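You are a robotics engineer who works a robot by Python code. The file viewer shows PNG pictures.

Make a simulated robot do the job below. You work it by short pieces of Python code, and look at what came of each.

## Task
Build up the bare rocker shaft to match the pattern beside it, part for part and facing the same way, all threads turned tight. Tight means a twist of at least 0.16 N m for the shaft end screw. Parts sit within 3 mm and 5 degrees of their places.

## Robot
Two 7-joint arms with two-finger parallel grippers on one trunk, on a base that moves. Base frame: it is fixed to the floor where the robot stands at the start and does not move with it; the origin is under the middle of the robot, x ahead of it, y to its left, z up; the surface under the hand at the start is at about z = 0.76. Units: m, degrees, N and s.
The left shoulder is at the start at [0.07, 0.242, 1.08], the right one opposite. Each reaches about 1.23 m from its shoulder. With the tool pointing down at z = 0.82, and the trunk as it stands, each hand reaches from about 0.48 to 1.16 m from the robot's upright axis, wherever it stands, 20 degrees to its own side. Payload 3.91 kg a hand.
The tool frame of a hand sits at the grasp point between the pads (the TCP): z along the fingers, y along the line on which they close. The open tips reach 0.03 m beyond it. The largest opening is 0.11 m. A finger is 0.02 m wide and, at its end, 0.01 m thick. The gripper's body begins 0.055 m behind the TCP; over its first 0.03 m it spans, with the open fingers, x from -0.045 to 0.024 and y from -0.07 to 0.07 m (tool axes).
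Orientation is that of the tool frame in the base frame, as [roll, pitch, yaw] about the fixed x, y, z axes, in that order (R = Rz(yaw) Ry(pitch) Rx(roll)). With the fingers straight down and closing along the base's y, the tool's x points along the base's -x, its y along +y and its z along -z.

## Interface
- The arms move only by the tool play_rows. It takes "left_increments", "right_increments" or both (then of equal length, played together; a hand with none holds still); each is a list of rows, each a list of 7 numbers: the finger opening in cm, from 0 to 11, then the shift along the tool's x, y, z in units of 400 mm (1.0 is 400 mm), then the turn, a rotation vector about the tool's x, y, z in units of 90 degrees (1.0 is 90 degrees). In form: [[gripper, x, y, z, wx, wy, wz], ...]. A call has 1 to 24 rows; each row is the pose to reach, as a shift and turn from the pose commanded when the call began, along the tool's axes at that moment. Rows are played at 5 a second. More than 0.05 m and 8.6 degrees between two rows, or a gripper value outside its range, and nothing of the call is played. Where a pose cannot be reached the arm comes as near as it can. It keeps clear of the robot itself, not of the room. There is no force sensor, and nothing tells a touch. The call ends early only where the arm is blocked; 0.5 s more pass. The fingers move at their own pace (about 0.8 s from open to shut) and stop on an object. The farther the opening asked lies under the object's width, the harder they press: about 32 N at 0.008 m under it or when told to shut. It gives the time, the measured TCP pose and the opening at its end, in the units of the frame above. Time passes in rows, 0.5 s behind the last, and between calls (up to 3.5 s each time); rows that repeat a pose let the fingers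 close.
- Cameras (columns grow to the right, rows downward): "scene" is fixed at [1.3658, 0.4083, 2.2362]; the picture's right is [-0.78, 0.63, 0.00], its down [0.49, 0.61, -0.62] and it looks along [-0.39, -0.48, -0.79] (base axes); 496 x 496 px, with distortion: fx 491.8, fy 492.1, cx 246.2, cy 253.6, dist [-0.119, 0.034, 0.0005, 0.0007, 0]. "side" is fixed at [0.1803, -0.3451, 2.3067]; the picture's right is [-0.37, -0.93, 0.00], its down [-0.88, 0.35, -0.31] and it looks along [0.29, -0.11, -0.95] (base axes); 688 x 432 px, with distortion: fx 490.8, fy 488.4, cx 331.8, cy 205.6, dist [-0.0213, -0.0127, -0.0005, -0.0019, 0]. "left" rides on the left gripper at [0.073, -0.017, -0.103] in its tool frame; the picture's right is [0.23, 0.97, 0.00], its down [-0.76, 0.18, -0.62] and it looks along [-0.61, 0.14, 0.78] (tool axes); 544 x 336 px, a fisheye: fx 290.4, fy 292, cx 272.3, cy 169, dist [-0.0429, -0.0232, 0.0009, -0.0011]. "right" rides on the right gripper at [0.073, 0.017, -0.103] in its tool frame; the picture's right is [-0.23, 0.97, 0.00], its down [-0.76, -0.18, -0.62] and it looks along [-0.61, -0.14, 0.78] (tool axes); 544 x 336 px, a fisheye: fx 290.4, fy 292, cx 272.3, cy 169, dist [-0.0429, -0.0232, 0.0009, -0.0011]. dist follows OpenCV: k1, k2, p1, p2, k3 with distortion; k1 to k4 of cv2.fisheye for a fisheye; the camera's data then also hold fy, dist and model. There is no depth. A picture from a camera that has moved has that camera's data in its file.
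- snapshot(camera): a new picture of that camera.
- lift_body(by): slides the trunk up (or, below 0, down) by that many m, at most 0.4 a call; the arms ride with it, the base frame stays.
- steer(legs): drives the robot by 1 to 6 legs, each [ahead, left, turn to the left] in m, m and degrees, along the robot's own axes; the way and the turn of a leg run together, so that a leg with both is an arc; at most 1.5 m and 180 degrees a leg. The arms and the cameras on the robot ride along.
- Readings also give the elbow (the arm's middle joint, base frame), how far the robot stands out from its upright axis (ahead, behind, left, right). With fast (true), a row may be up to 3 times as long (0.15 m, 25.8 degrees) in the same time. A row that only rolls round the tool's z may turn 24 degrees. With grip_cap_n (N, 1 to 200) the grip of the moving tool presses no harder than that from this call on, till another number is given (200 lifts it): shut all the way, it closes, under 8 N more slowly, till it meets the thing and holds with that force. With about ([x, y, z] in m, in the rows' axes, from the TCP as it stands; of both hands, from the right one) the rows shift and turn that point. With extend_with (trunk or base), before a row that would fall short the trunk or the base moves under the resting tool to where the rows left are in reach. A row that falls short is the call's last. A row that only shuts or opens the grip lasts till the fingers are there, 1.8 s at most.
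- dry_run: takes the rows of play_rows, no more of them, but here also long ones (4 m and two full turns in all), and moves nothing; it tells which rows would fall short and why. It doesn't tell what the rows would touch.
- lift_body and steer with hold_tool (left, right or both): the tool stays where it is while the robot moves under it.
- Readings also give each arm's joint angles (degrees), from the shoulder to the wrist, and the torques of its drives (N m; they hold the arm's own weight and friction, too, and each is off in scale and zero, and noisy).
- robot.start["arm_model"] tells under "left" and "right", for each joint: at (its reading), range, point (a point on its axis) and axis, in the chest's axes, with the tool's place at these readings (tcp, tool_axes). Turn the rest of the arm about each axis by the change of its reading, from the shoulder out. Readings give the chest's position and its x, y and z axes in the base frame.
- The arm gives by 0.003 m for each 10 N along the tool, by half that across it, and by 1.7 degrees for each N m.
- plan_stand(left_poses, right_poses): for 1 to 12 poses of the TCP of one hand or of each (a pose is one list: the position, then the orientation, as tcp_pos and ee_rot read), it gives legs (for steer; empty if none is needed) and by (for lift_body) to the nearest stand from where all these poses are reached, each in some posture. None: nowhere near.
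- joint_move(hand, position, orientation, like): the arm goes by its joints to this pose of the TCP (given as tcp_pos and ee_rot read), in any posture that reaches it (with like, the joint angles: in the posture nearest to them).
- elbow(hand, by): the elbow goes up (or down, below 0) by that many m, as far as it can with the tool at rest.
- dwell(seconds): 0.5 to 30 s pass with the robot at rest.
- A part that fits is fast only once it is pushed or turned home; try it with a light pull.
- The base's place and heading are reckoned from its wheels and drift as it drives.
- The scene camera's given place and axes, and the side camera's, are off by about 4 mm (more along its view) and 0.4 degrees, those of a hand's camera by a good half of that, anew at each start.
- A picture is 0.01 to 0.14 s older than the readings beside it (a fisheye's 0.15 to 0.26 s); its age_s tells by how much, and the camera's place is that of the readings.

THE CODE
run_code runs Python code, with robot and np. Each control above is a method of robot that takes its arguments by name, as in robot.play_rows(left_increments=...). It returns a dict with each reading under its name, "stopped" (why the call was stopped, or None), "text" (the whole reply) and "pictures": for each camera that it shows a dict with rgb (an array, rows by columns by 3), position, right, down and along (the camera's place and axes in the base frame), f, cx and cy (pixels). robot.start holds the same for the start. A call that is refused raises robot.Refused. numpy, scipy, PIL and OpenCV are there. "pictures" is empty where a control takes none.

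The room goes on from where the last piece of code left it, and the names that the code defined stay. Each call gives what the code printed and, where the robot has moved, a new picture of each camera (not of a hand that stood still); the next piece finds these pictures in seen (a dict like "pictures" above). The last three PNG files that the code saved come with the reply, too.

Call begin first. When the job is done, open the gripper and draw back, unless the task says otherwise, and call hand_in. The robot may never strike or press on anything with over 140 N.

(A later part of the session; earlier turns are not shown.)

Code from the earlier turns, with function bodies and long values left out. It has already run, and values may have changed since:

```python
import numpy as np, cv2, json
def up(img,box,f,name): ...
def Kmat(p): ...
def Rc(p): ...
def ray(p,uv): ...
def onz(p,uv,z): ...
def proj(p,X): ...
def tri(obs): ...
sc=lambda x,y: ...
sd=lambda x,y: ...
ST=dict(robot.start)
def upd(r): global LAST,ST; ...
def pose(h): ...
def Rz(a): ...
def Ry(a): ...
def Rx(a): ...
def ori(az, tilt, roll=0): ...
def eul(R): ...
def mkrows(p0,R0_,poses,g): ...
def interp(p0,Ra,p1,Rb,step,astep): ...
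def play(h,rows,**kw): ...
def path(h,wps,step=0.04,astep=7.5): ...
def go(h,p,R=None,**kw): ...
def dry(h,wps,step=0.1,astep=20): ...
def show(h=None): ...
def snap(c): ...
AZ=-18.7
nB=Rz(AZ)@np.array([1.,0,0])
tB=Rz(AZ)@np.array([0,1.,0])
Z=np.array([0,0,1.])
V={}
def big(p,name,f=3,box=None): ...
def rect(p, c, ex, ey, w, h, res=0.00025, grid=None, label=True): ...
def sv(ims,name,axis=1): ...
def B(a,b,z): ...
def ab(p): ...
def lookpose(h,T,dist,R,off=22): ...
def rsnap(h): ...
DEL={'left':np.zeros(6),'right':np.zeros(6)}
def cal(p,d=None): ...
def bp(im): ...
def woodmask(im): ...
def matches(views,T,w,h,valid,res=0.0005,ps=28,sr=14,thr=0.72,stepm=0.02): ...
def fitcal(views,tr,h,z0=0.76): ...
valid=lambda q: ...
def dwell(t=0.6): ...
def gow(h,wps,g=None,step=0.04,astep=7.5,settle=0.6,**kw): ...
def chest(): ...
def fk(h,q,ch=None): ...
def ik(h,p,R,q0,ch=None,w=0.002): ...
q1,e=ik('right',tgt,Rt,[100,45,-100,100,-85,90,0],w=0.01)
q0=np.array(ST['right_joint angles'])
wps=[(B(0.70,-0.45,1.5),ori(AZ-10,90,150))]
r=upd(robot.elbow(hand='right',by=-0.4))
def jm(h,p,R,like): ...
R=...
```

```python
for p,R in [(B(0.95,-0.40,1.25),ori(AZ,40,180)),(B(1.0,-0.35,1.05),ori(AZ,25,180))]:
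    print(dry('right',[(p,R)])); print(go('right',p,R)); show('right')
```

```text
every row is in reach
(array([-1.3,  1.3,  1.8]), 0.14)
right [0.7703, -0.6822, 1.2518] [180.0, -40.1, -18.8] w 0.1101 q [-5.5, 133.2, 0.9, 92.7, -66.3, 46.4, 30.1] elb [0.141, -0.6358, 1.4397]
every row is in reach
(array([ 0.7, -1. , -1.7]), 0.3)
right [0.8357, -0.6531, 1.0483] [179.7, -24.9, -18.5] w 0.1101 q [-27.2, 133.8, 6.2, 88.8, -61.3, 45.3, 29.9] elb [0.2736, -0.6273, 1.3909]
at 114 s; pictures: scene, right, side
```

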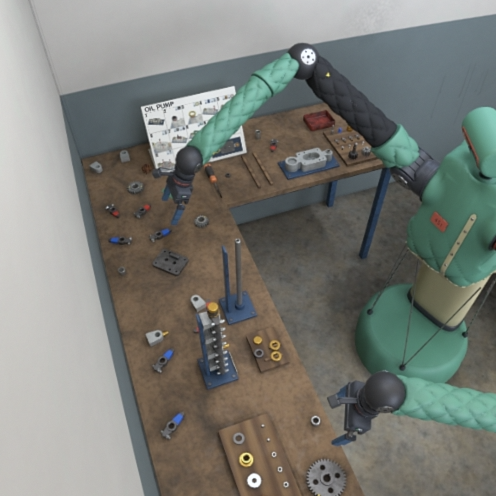

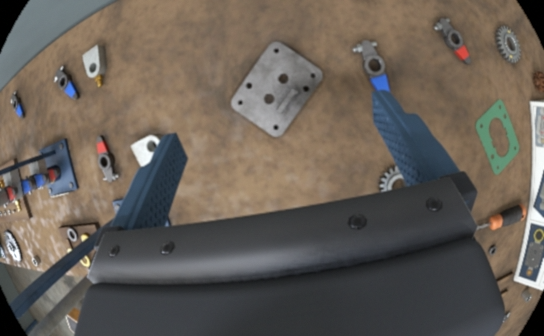

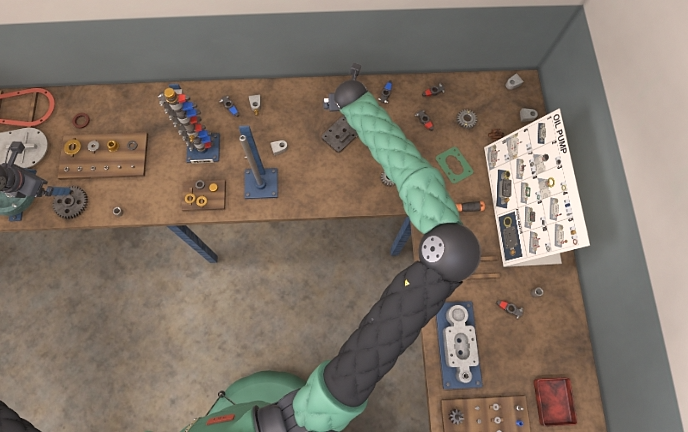

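```python
CR=[]
T=B(0.87,-0.33,0.76)
for az,tl,d in [(0,25,0.32),(-40,30,0.24),(-90,0,0.24),(-30,0,0.22),(0,55,0.26),(45,55,0.24),(90,50,0.26),(60,10,0.22),(120,0,0.24),(160,0,0.24),(90,25,0.22),(20,10,0.26)]:
    R=ori(AZ+az,tl,180); p=lookpose('right',T,d,R)
    t=dry('right',[(p,R)])
    if 'every row is in reach' not in t: print(az,tl,t); continue
    e=go('right',p,R); dwell(0.5); CR.append(rsnap('right')); print(az,tl,ab(p),e,ST['right_joint angles'],ab(np.array(ST['right_elbow'])))
ims=[rect(p,T,-tB,nB,0.3,0.3,0.001) for p in CR]
while len(ims)%4: ims.append(ims[0]*0)
sv([np.concatenate(ims[i:i+4],1) for i in range(0,len(ims),4)],'a.png',0)
valid=lambda q:(0.775<q[0]<0.92) and -0.45<q[1]<-0.2
zt=0.76
for it in range(2):
    tr=matches(CR,B(0.86,-0.33,zt),0.34,0.24,valid,stepm=0.014)
    x=fitcal(CR,tr,'right',zt); DEL['right']=x[:6]; zt=x[6]
```

```text
0 25 [ 0.8307 -0.3385  0.9543] (array([-0.3, -0.7,  1.7]), 0.18) [-13.0, 133.2, -10.0, 116.1, -81.7, 34.1, 53.4] [ 0.3839 -0.5468  1.42  ]
-40 30 [ 0.8341 -0.3027  0.8712] (array([-0.1, -1.5, -0.6]), 0.0) [-31.3, 131.3, 5.7, 116.7, -104.5, 55.3, 114.5] [ 0.4803 -0.5183  1.3589]
-90 0 [ 0.8679 -0.3466  0.8788] (array([ 2.8,  1.6, -0.5]), 0.32) [-33.7, 121.4, 12.4, 99.7, -66.1, 62.2, 125.4] [ 0.4723 -0.5805  1.2926]
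-30 0 [ 0.8777 -0.335   0.8603] (array([-1.5, -1.8, -0.2]), 0.36) [-39.7, 118.1, 20.3, 98.5, -70.6, 65.3, 67.5] [ 0.4806 -0.5901  1.2523]
0 55 [ 0.7713 -0.3337  0.8585] (array([-1.4,  1.3, -1.5]), 0.25) [2.9, 103.6, -24.7, 132.4, -159.1, 51.2, 96.3] [ 0.3411 -0.6979  1.1841]
45 55 [ 0.8094 -0.3936  0.8418] (array([ 2.2, -0.5,  0.1]), 0.0) [-1.8, 113.9, -32.9, 113.3, -147.3, -12.4, 60.8] [ 0.3389 -0.6719  1.2703]
90 50 [ 0.8737 -0.4197  0.8667] (array([0.4, 0.8, 2.2]), 0.42) [-36.6, 132.9, -20.2, 86.6, -153.3, -65.0, 48.4] [ 0.5025 -0.5119  1.3395]
60 10 right hand would fall short: row 3 (row 3: joint 2, 5 at its end (1 is at the shoulder); short by 0.023 m and 14.0 degrees; another posture of the arm reaches the last pose; with extend_with the robot looks for a place from which the rows are in reach)
120 0 right hand would fall short: row 2, 3 (row 2: joint 2, 5 at its end (1 is at the shoulder); short by 0.018 m and 10.0 degrees; another posture of the arm reaches the last pose; with extend_with the robot looks for a place from which the rows are in reach)
160 0 right hand would fall short: row 3, 4, 5 (row 3: joint 2, 5 at its end (1 is at the shoulder); short by 0.013 m and 11.0 degrees; another posture of the arm reaches the last pose; with extend_with the robot looks for a place from which the rows are in reach)
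90 25 [ 0.8705 -0.3641  0.8548] (array([-2.8, -0.7, -0.6]), 0.2) [-37.5, 146.5, -21.6, 95.3, -161.1, -46.5, 57.1] [ 0.5239 -0.4075  1.4053]
20 10 right hand would fall short: row 2, 3, 4 (row 2: joint 2, 5 at its end (1 is at the shoulder); short by 0.016 m and 18.0 degrees; another posture of the arm reaches the last pose; with extend_with the robot looks for a place from which the rows are in reach)
before 1.4430307515604173
113 571 after 0.4765744918128651 d mm [-3.9476 -2.1949 -5.2059] deg [-0.3327  0.7204  0.3793] z 0.7590494936067043
0 110 [0.3257 0.1727] [0.2513 0.3008]
1 72 [ 0.0455 -0.37  ] [0.2266 0.2136]
2 63 [-0.345   0.1754] [0.2721 0.381 ]
3 38 [0.3394 0.5027] [0.2697 0.2004]
4 92 [-0.4321 -0.4683] [0.4593 0.3867]
5 89 [-0.0284  0.6889] [0.1663 0.3846]
6 36 [ 0.569  -0.4846] [0.2399 0.3307]
7 71 [-0.1192 -0.3279] [0.1965 0.2077]
before 0.47997323738643394
113 585 after 0.4777622127020049 d mm [-3.9331 -2.2698 -4.8419] deg [-0.3241  0.6554  0.5998] z 0.7590577225968149
0 110 [0.3377 0.1826] [0.2574 0.2968]
1 72 [ 0.0558 -0.3694] [0.2186 0.1597]
2 68 [-0.377   0.1521] [0.2706 0.3787]
3 39 [0.3454 0.5026] [0.3031 0.1669]
4 96 [-0.4194 -0.4586] [0.4433 0.3702]
5 89 [-0.0143  0.7361] [0.1614 0.3429]
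6 39 [ 0.5589 -0.4957] [0.2167 0.2997]
7 72 [-0.1286 -0.3554] [0.2031 0.2014]
at 138 s; pictures: scene, right, side, a.png
```

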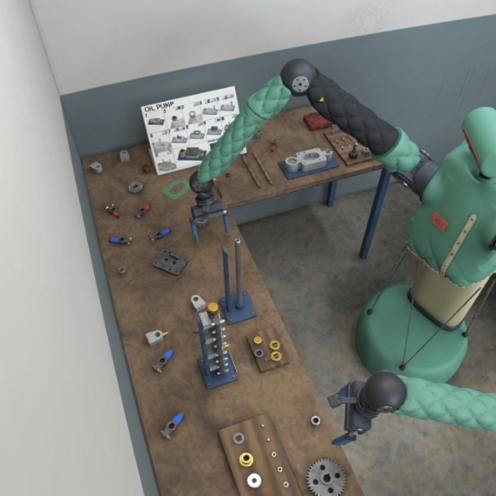

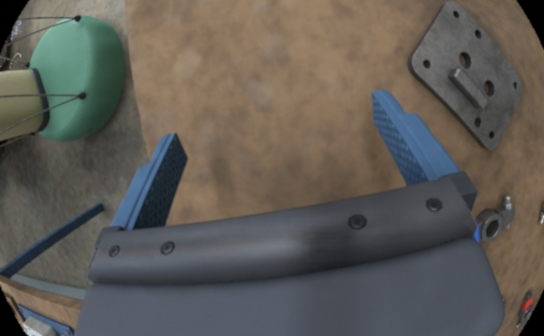

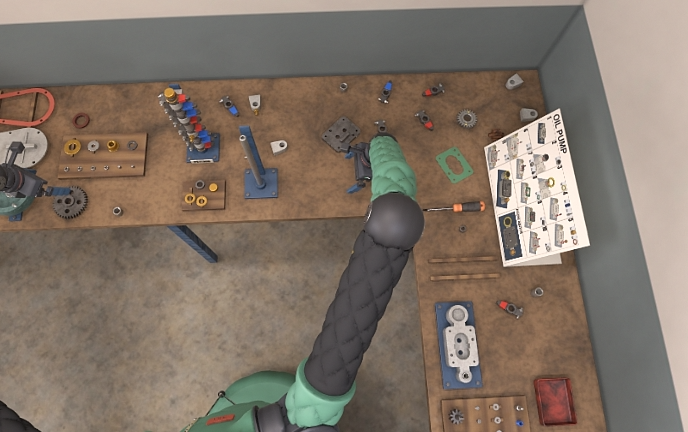

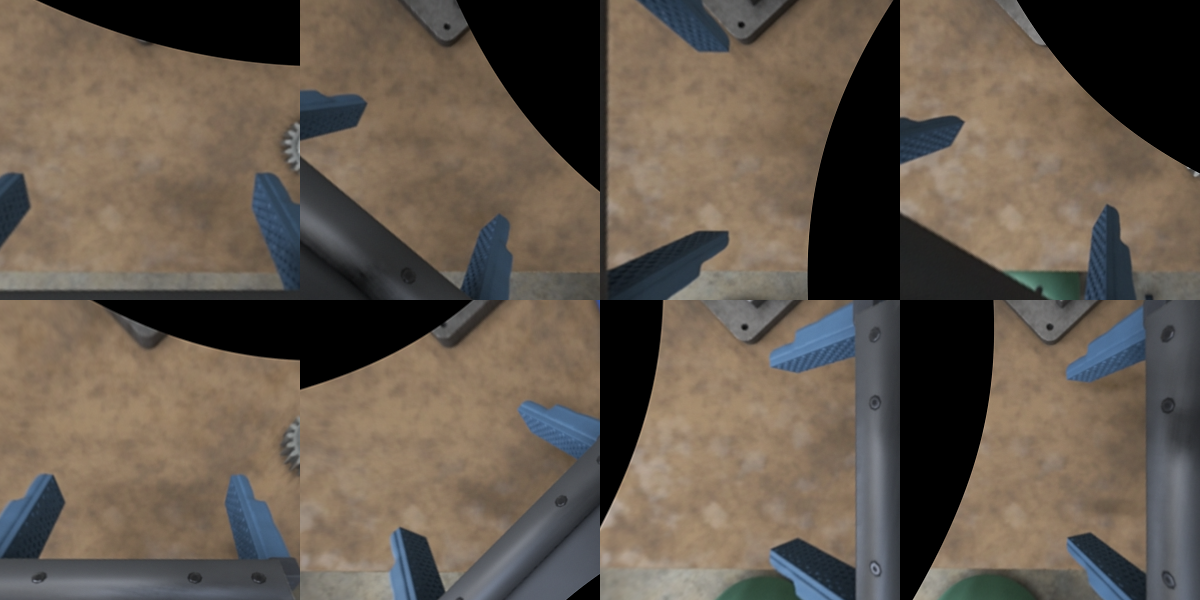

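```python
p,R=pose('right')
print(go('right',p+0.12*Z,ori(AZ+90,45,180)))
print(go('right',B(0.9,-0.42,1.15),ori(AZ+60,55,180))); show('right')
r=upd(robot.lift_body(by=0.25)); dwell(); show()
p,R=B(1.0,-0.35,1.38),ori(AZ+20,35,180)
q,e=ik('right',p,R,[90,55,-75,85,-80,75,0],w=0.01); print(q,e)
jm('right',p,R,q)
show('right')
```

```text
(array([ 1.9, -0.1, -2.9]), 0.1)
(array([-2.6,  0.8,  2.7]), 0.14)
right [0.7152, -0.6856, 1.1527] [-179.9, -55.1, 41.3] w 0.1101 q [-11.3, 143.3, -29.2, 92.0, -142.4, -55.6, 75.7] elb [0.1856, -0.5784, 1.483]
left [0.9169, 0.2163, 1.3013] [179.6, -19.8, -48.3] w 0.1103 q [91.4, 41.8, -73.8, 86.3, -88.6, 86.9, -3.7] elb [0.4976, 0.5753, 1.3402]
right [0.7167, -0.6872, 1.4004] [-179.9, -55.1, 41.3] w 0.1101 q [-11.0, 143.4, -29.2, 92.1, -142.6, -55.6, 75.9] elb [0.1852, -0.583, 1.7283]
[ 95.755   71.8152 -74.1022  87.0301 -97.5092  77.5226  13.6344] 0.0096633441891304
jm None [75.9, 70.7, -49.1, 90.3, -104.0, 82.9, 13.7] [ 0.4988 -0.6188  1.3202]
right [0.8348, -0.6513, 1.3804] [-179.9, -35.2, 1.2] w 0.1101 q [75.9, 70.7, -49.1, 90.3, -104.0, 82.9, 13.7] elb [0.2741, -0.7461, 1.3202]
at 157 s; pictures: scene, right, left, side
```

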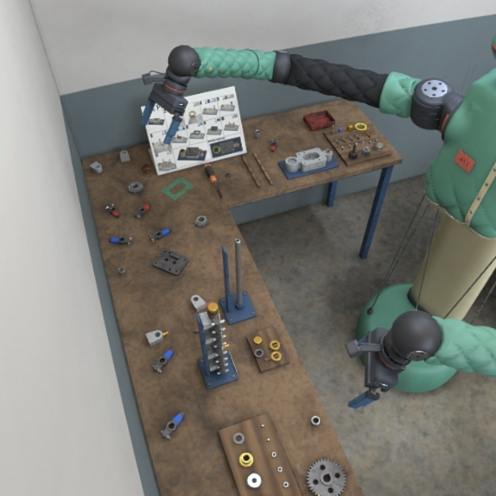

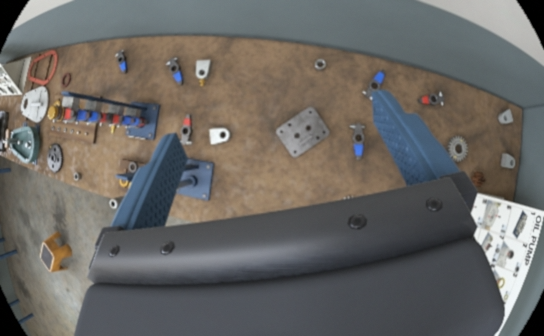

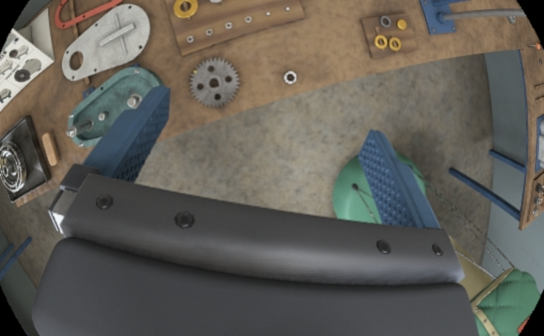

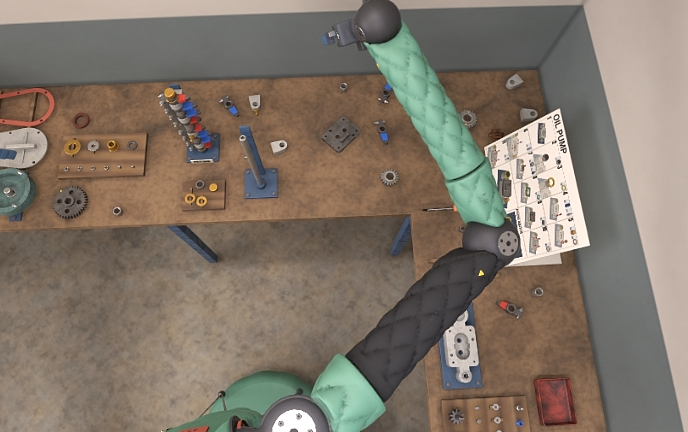

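```python
upd(robot.lift_body(by=-0.12)); dwell()
ZT=0.759
def look(h,T,dist,az,tl,roll=180,off=22,**kw):
    R=ori(AZ+az,tl,roll); p=lookpose(h,T,dist,R,off)
    t=dry(h,[(p,R)])
    if 'every row is in reach' not in t: print(t); raise RuntimeError('unreachable')
    e=go(h,p,R,**kw); dwell(0.5); v=rsnap(h); print('look',ab(p),e,ST[h+'_joint angles'],'elb',ab(np.array(ST[h+'_elbow']))); return v
V['s1']=look('right',B(1.13,-0.52,ZT),0.32,0,30)
V['s2']=look('right',B(1.12,-0.30,ZT),0.32,10,30)
sv([rect(cal(V['s1']),B(1.15,-0.56,ZT+0.015),-tB,nB,0.4,0.26,0.0003,0.02)],'a.png')
sv([rect(cal(V['s2']),B(1.13,-0.16,ZT+0.015),-tB,nB,0.52,0.3,0.0003,0.02)],'b.png')
```

```text
look [ 1.0739 -0.5285  0.9492] (array([-1.8, -4.2,  0.2]), 0.35) [58.7, 71.8, -57.2, 70.9, -108.5, 60.5, 17.6] elb [ 0.4775 -0.626   1.1341]
look [ 1.0662 -0.3181  0.9492] (array([ 0.9,  0.8, -1.7]), 0.1) [60.2, 63.8, -57.9, 82.1, -116.0, 65.1, 25.6] elb [ 0.5231 -0.5785  1.1067]
at 166 s; pictures: scene, right, left, side, a.png, b.png
```

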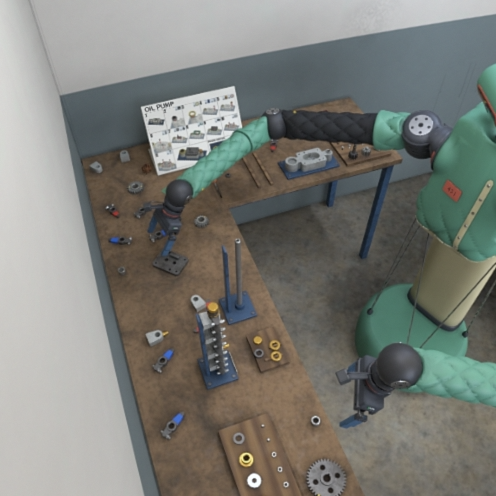

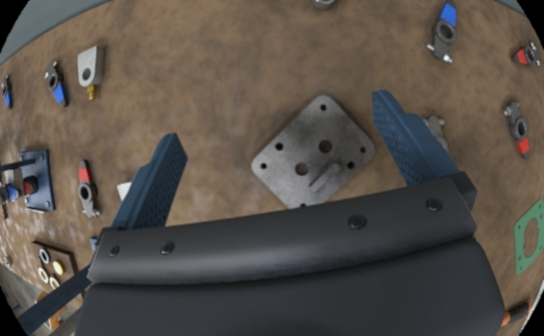

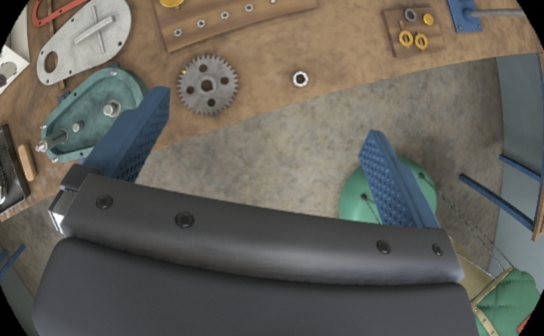

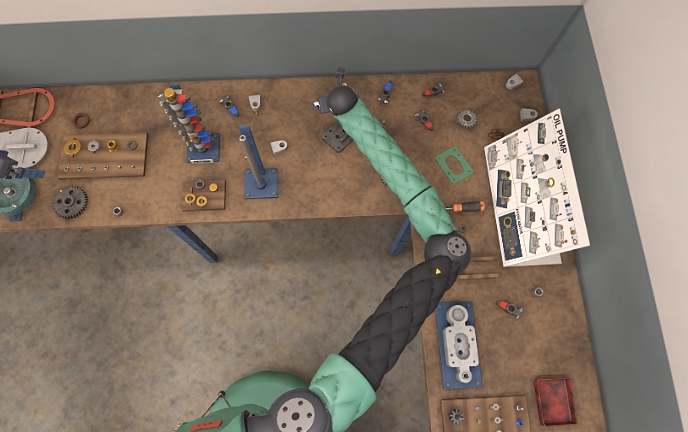

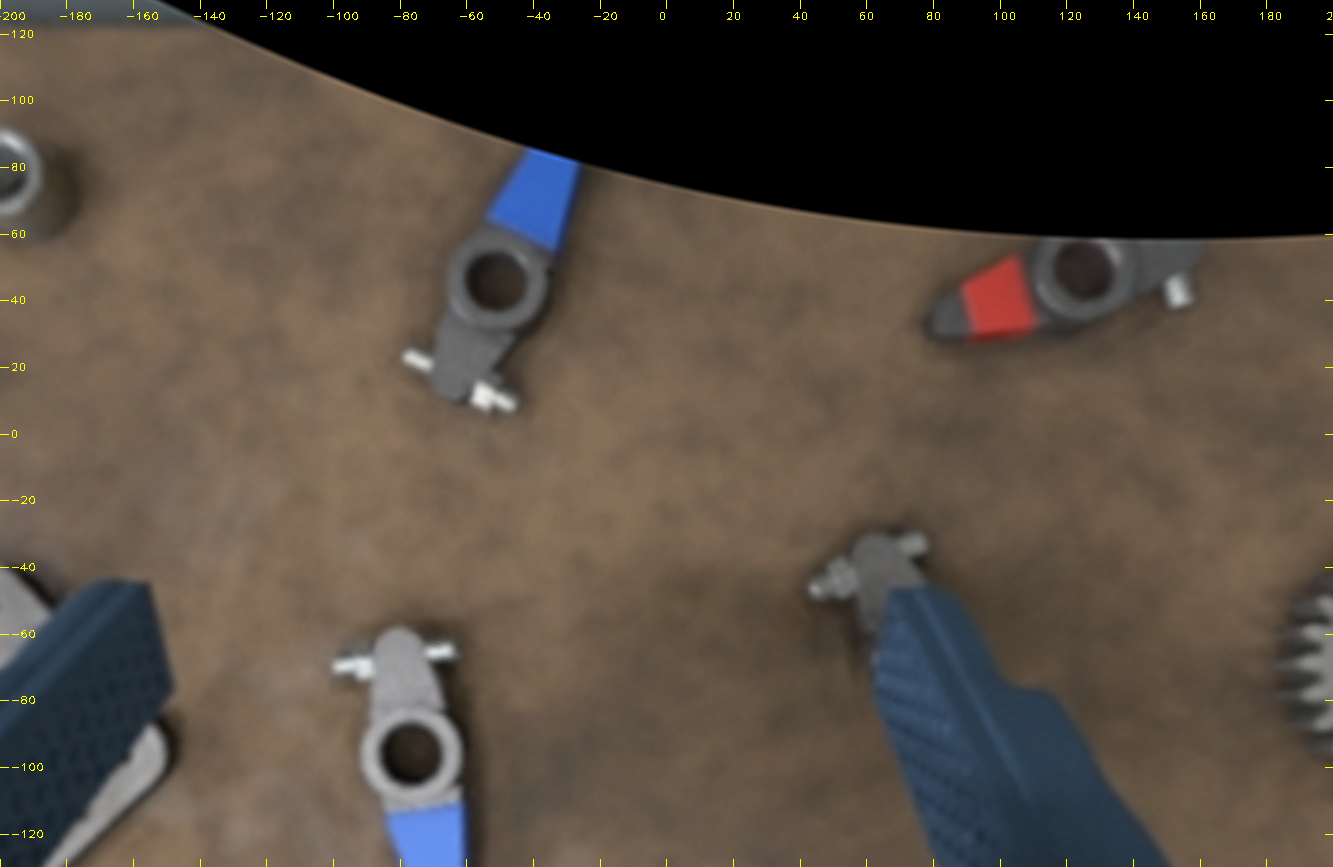

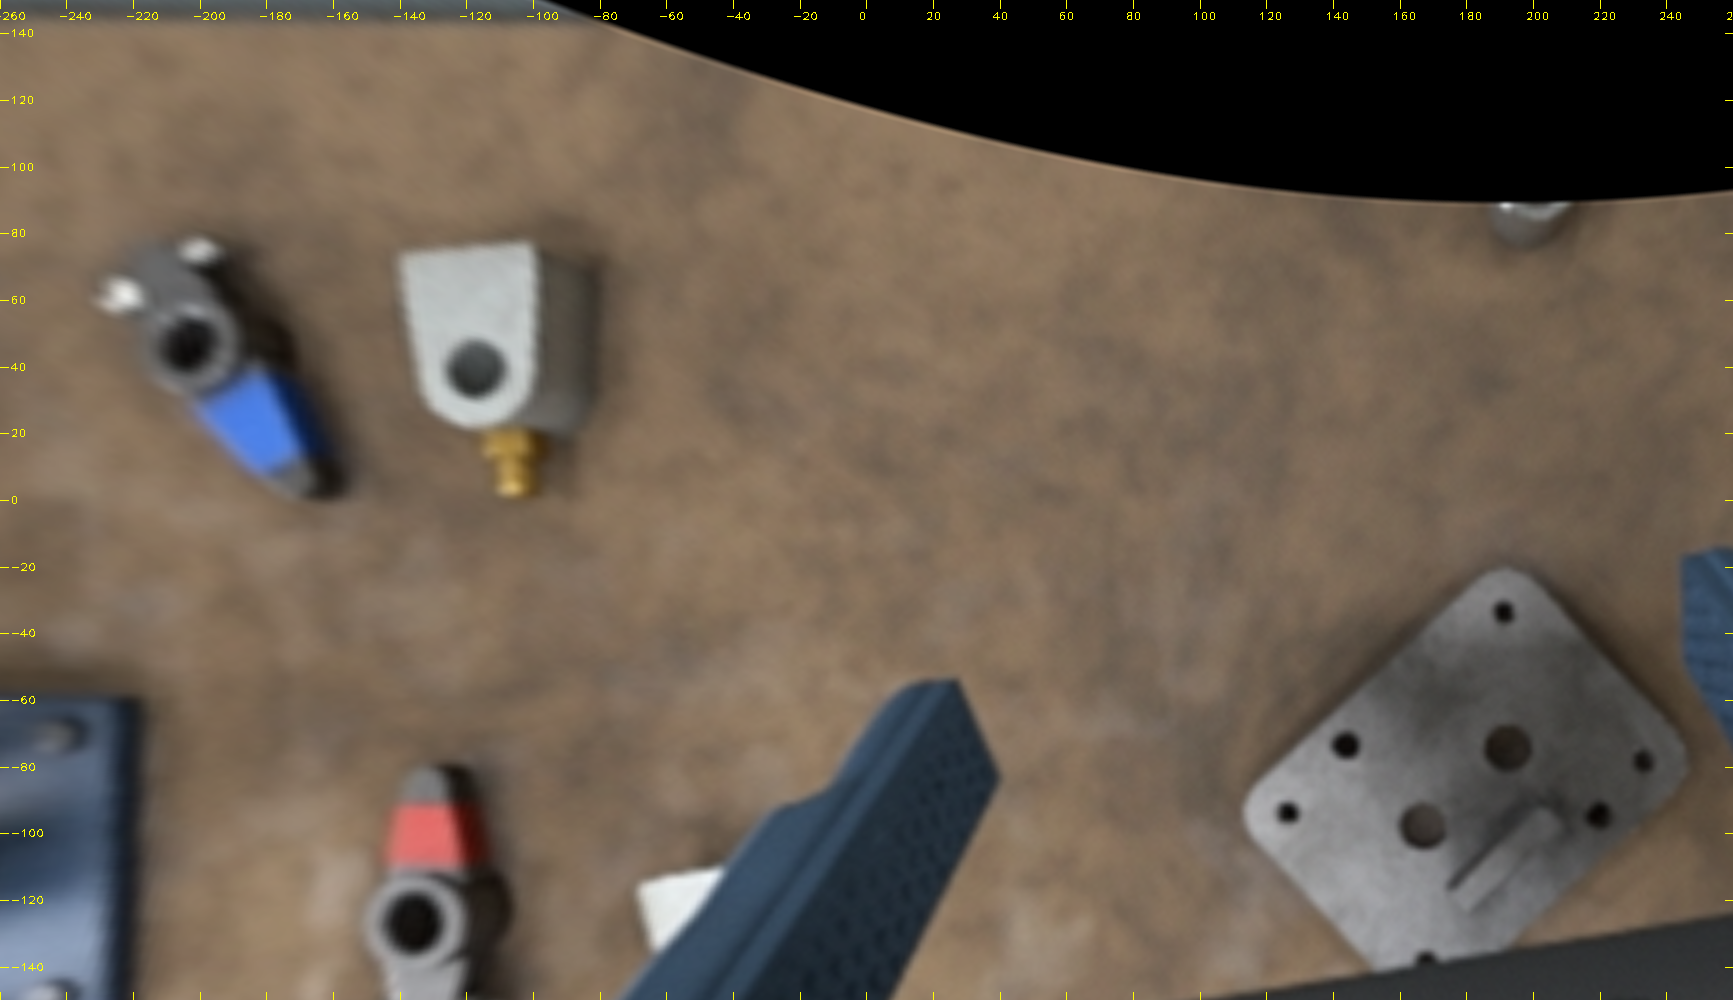

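```python
print(gow('right',[(B(0.95,-0.35,1.15),ori(AZ+10,20,180)),(B(0.72,-0.22,1.18),ori(AZ,0,180))])); show('right')
Tg=B(0.72,-0.22,1.27)
R=ori(AZ-75,100,180); p=lookpose('left',Tg,0.40,R,20); print(ab(p)); print(dry('left',[(p,R)]))
```

```text
(array([-1.5,  0.4,  0.4]), 0.35)
right [0.61, -0.4388, 1.1804] [-179.8, -0.2, -18.5] w 0.1101 q [72.8, 73.1, -51.4, 120.4, -83.4, 111.0, 65.4] elb [0.2534, -0.7507, 1.1897]
[0.6623 0.0529 1.2852]
every row is in reach
at 170 s; pictures: scene, right, side
```

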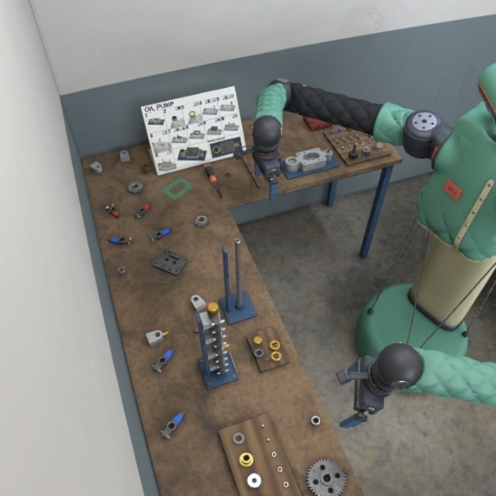

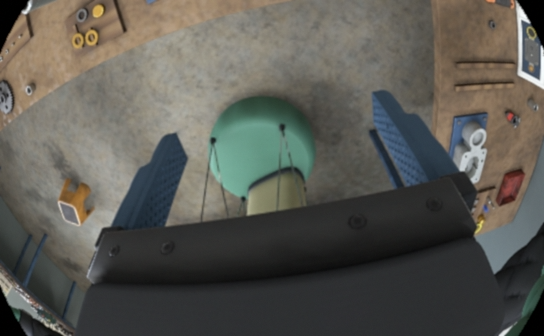

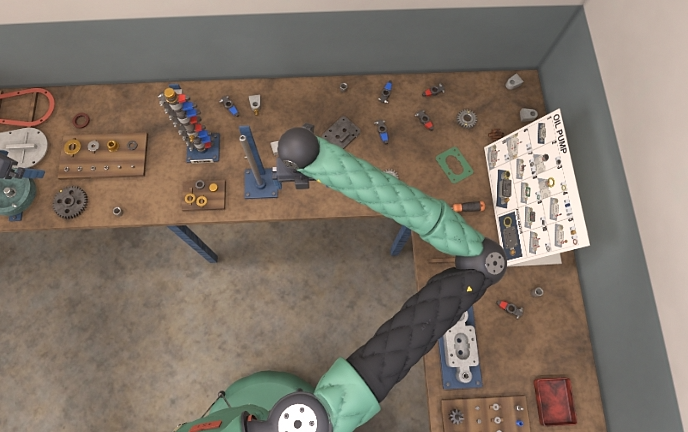

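```python
print(gow('left',[(B(0.72,0.35,1.28),ori(AZ-50,60,180)),(p,R)])); show('left')
print(go('right',B(0.72,-0.22,1.19),ori(AZ+15,0,180)))
dwell(.5); g1=rsnap('left'); pr1=pose('right')
print(go('right',B(0.72,-0.22,1.19),ori(AZ+105,0,180),g=3))
dwell(.5); g2=rsnap('left'); pr2=pose('right')
sv([rect(cal(g1),pr1[0]-0.09*pr1[1][:,2],pr1[1][:,0],-pr1[1][:,2]*0.98,0.26,0.28,0.0003,0.01),rect(cal(g2),pr2[0]-0.09*pr2[1][:,2],pr2[1][:,1],-pr2[1][:,2]*0.98,0.26,0.28,0.0003,0.01)],'a.png')
```

```text
(array([1.4, 0.3, 1.1]), 0.5)
left [0.6457, -0.1619, 1.2863] [-2.5, -80.1, 89.0] w 0.1103 q [58.7, 22.7, -49.1, 116.0, -73.0, 29.4, -29.3] elb [0.5148, 0.4248, 0.9807]
(array([-1.1,  0.9,  0. ]), 0.35)
(array([-0.5, -0.7, -0.5]), 0.25)
at 180 s; pictures: scene, right, left, side, a.png
```

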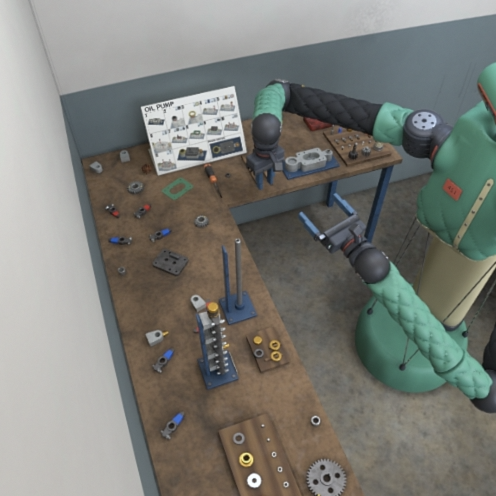

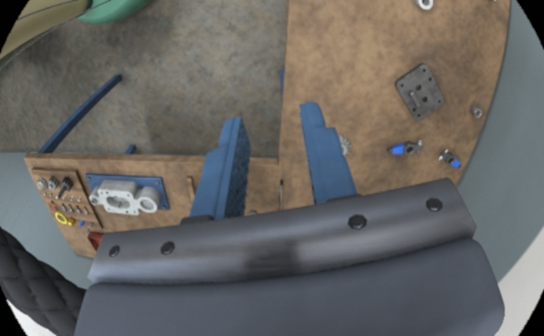

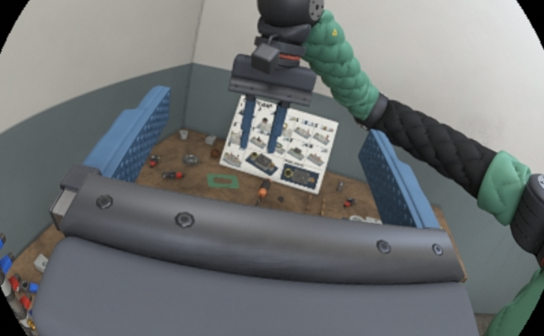

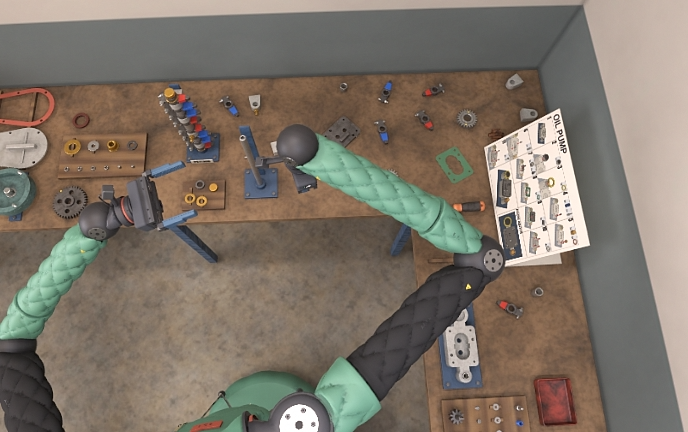

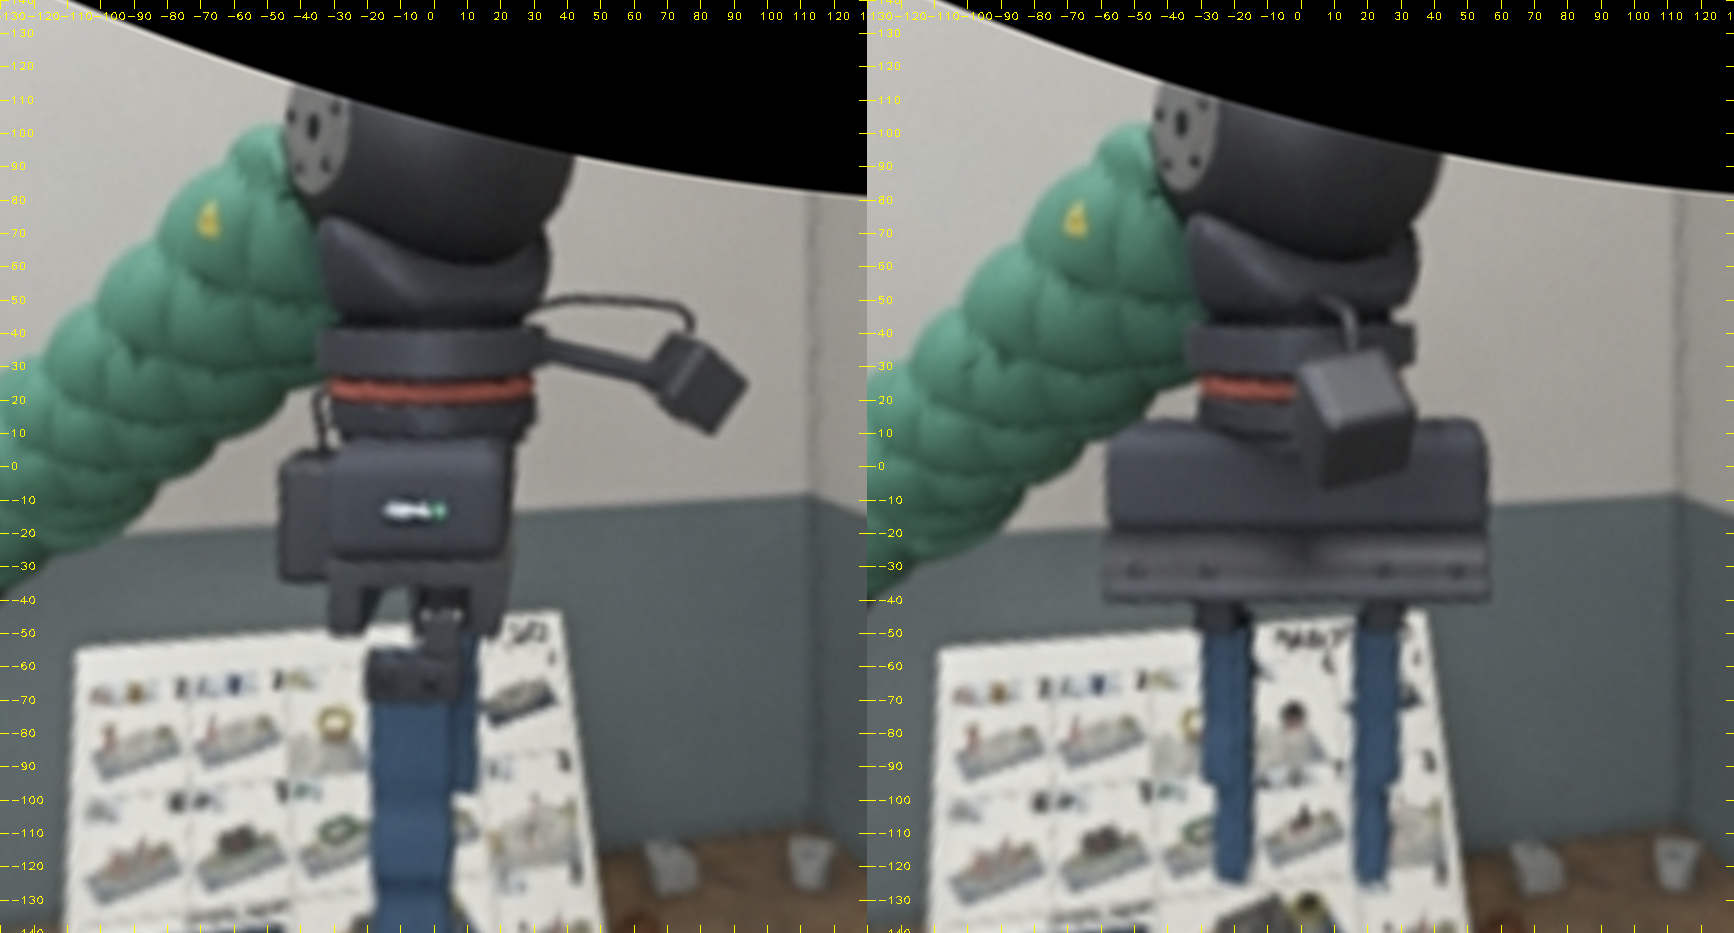

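```python
print(gow('left',[(np.array([0.65,0.15,1.25]),ori(-50,60,180)),(np.array([0.60,0.50,1.18]),ori(0,35,180))]))
print(go('right',np.array([0.62,-0.38,1.15]),ori(0,30,180),g=7))
upd(robot.lift_body(by=0.08)); show()
r=upd(robot.steer(legs=[[0,0,-18.9],[0.34,-0.14,0]])); dwell(); print(r['text'])
```

```text
(array([-2. ,  2.8, -1.5]), 0.22)
(array([ 2.2, -2.8, -3.1]), 0.4)
left [0.5984, 0.5022, 1.2565] [179.9, -34.7, 0.0] w 0.1103 q [68.1, 92.9, -53.5, 130.8, -101.6, 73.0, 40.4] elb [0.0789, 0.7821, 1.3214]
right [0.6219, -0.3804, 1.2273] [-179.8, -30.3, -0.1] w 0.07 q [67.3, 76.8, -52.4, 133.6, -107.8, 86.6, 53.6] elb [0.2171, -0.7601, 1.261]
time: 195.2
left_tcp_pos: [1.0044, 0.0309, 1.2569]
left_ee_rot: [179.9, -34.7, -19.2]
left_grip_width: 0.1103
left_joint angles: [68.2, 93.2, -53.4, 131.0, -101.4, 72.9, 40.5]
left_joint torques: [9.28, 15.23, 11.13, -5.57, -0.65, -0.89, 0.26]
left_elbow: [0.6049, 0.4693, 1.3211]
right_tcp_pos: [0.7341, -0.8124, 1.2261]
right_ee_rot: [-179.7, -30.2, -19.4]
right_grip_width: 0.07
right_joint angles: [67.4, 77.0, -52.2, 133.8, -107.5, 86.5, 53.6]
right_joint torques: [23.11, 11.54, 17.39, 0.51, -0.14, -0.44, -0.24]
right_elbow: [0.2259, -1.0374, 1.2652]
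trunk travel left (down, up): [-0.746, 0.194]
robot x, y, heading: [0.2748, -0.2452, -19.4]
stands out: [0.653, 0.27, 0.869, 0.853]
chest position: [0.2808, -0.2481, 1.2999]
chest axes: [[0.9443, -0.3291, -0.008], [0.3291, 0.9443, 0.0004], [0.0075, -0.003, 1.0]]
at 196 s; pictures: scene, right, left, side
```

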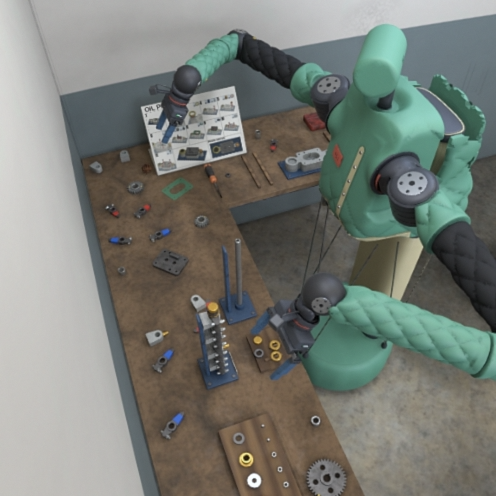

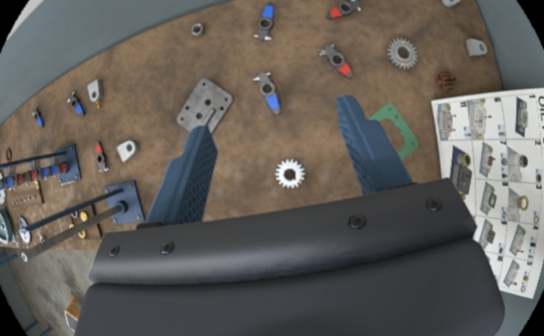

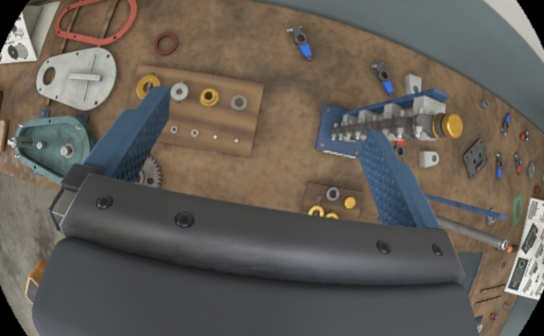

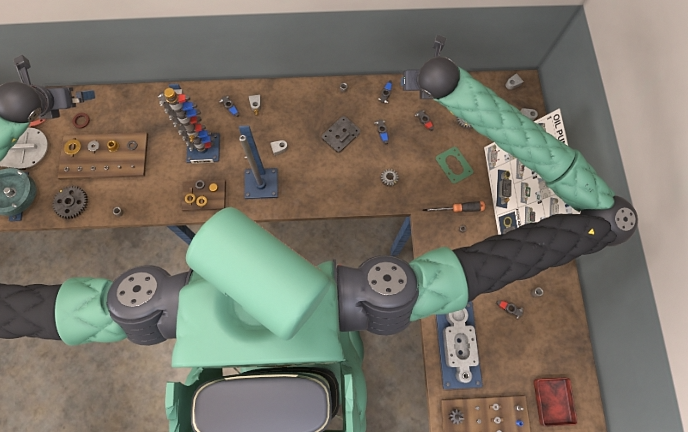

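```python
OBS={}
def seg(a,b,n=40): return np.linspace(np.array(a,float),np.array(b,float),n)
OBS['poster']=(np.array([[a,-0.825-0.155*s_,0.76+0.253*s_] for a in np.linspace(0.55,0.97,22) for s_ in np.linspace(0,1,16)]),0.005)
OBS['shaft']=(seg([0.867,-0.057,0.76],[0.867,-0.057,1.124]),0.009)
OBS['bar']=(np.r_[seg([0.907,-0.069,0.76],[0.907,-0.069,1.108]),seg([0.907,-0.045,0.76],[0.907,-0.045,1.108])],0.005)
OBS['pattern']=(np.r_[seg([1.01,0.135,0.76],[1.01,0.135,1.125]),seg([1.045,0.135,0.76],[1.045,0.135,1.10]),seg([1.01,0.095,0.76],[1.01,0.095,1.10]),seg([1.01,0.16,0.76],[1.01,0.16,1.10])],0.022)
WALLA,WALLB=1.278,-1.06
ABM=np.array([nB,tB,Z])
def handpts(h,p,R):
    sg=1 if h=='right' else -1
    L=[([x,y,z],0.002) for x in(-0.024,0,0.024) for y in np.linspace(-0.058,0.058,7) for z in(-0.055,-0.08,-0.10)]
    L+=[([-0.045,y,z],0.002) for y in(-0.025,0,0.025) for z in(-0.062,-0.095)]
    L+=[([0.08,0.017*sg,-0.113],0.02),([0.05,0.01*sg,-0.125],0.012),([0,0,-0.13],0.036),([0,0,-0.19],0.047)]
    return np.array([p+R@np.array(a) for a,_ in L]),np.array([r for _,r in L])
def clear(h,p=None,R=None,elb=None,arm=True):
    if p is None: p,R=pose(h)
    P,r=handpts(h,p,R)
    if arm:
        e=np.array(ST[h+'_elbow']) if elb is None else elb
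        P=np.r_[P,seg(p-0.19*R[:,2],e,25)]; r=np.r_[r,np.linspace(0.045,0.06,25)]
    P=P@ABM.T; o={}
    for k,(Q,q) in OBS.items(): o[k]=(np.linalg.norm(P[:,None]-Q[None],axis=2).min(1)-r).min()-q
    o['wallA']=(WALLA-P[:,0]-r).min(); o['wallB']=(P[:,1]-r-WALLB).min(); o['bench']=(P[:,2]-r-ZT).min()
    return {k:int(v*1000) for k,v in o.items() if v<0.1}
V['c1']=look('right',B(1.15,-0.95,ZT),0.45,-35,45); print(clear('right'))
sv([rect(cal(V['c1']),B(1.12,-0.92,ZT+0.022),-tB,nB,0.4,0.4,0.0004,0.02)],'a.png')
```

```text
look [ 1.013  -0.8771  1.0475] (array([-1.8, -1.3,  1.9]), 0.22) [47.6, 91.2, -60.9, 110.7, -138.0, 56.1, 73.2] elb [ 0.4258 -0.9296  1.301 ]
{'poster': 96, 'wallB': 70}
at 200 s; pictures: scene, right, side, a.png
```

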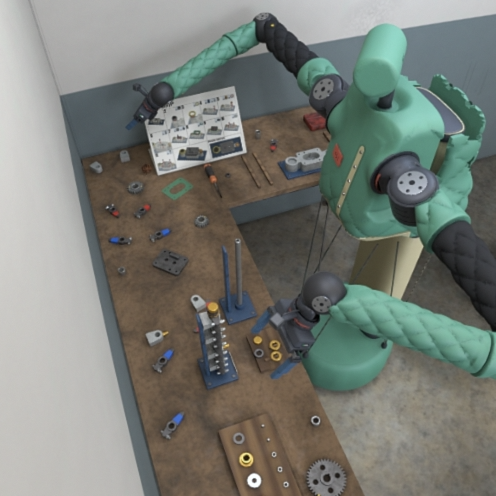

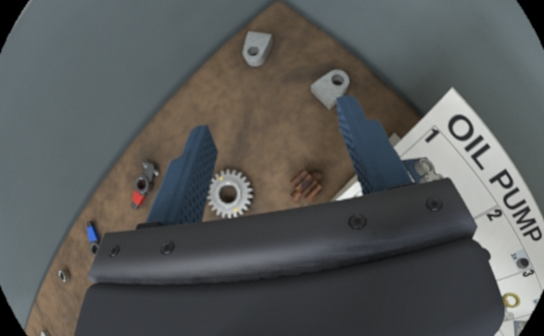

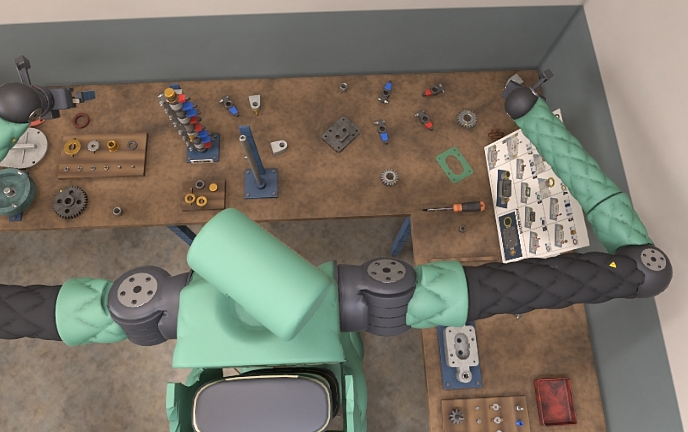

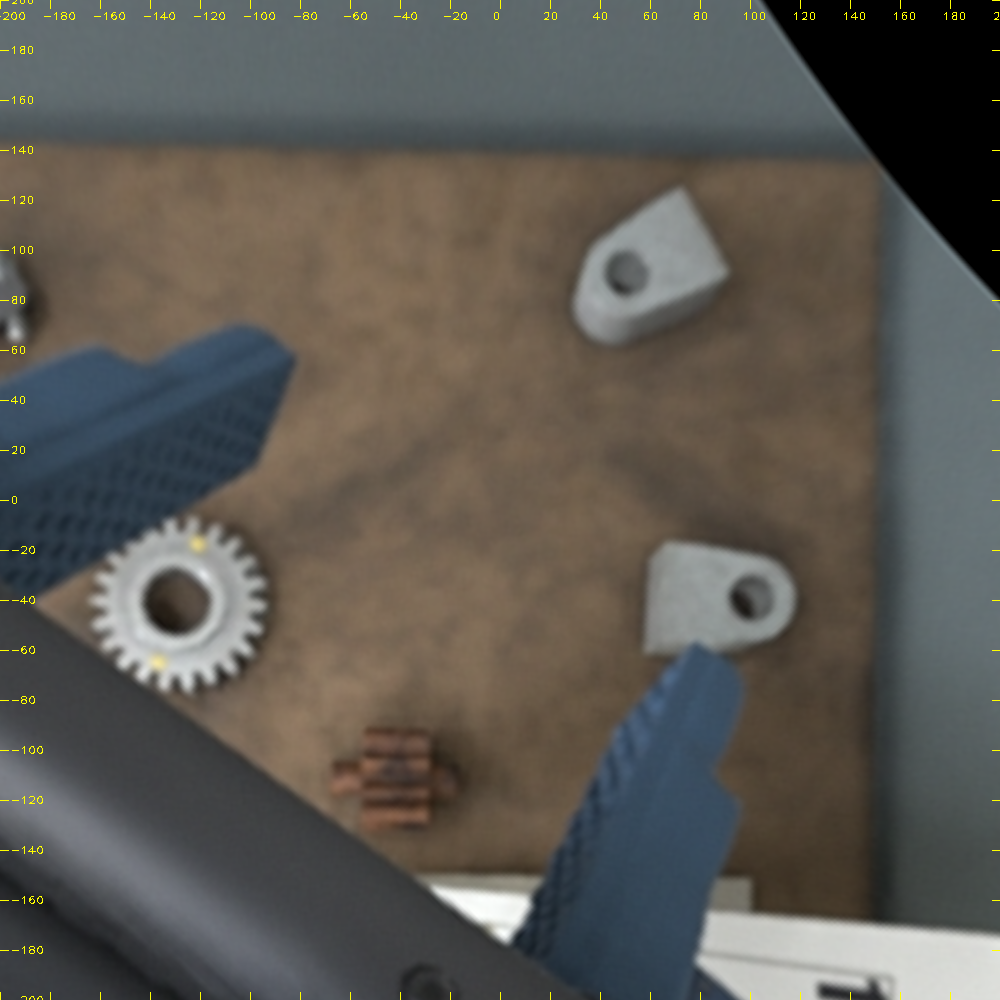

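```python
WALLA,WALLB=1.268,-1.075
def gpose(G,az,tl,d=0.02,roll=180):
    R=ori(AZ+az,tl,roll); return G-d*R[:,2],R
r=upd(robot.elbow(hand='right',by=0.15)); dwell(); show('right')
G=B(1.211,-0.970,ZT+0.016)
p,R=gpose(G,-60,45); print(clear('right',p,R,arm=False))
ph=p-0.04*R[:,2]+0.20*Z
print(dry('right',[(ph,R),(ph-0.14*Z,R),(p,R)]))
print(go('right',ph,R),clear('right')); show('right')
print(go('right',ph-0.08*Z,R),clear('right')); show('right')
```

```text
right [0.6782, -1.1553, 1.0478] [-179.9, -44.8, -53.7] w 0.07 q [-16.7, 108.0, -10.4, 110.7, -138.2, 43.5, 91.6] elb [0.1666, -1.0111, 1.4455]
{'wallA': 22, 'bench': 40}
every row is in reach
(array([ 3.7, -0.2,  0.2]), 0.2) {'wallA': 33}
right [0.8315, -1.2657, 1.0176] [179.8, -45.0, -78.7] w 0.07 q [-58.2, 128.5, 17.3, 80.2, -116.9, 46.2, 105.9] elb [0.4147, -0.9929, 1.4513]
(array([-4.5, -1.1,  0.7]), 0.28) {'wallA': 40}
right [0.8233, -1.2666, 0.9381] [179.8, -45.0, -78.8] w 0.07 q [-65.7, 131.6, 15.1, 77.3, -119.9, 40.9, 114.3] elb [0.4565, -0.9878, 1.4177]
at 209 s; pictures: scene, right, side
```

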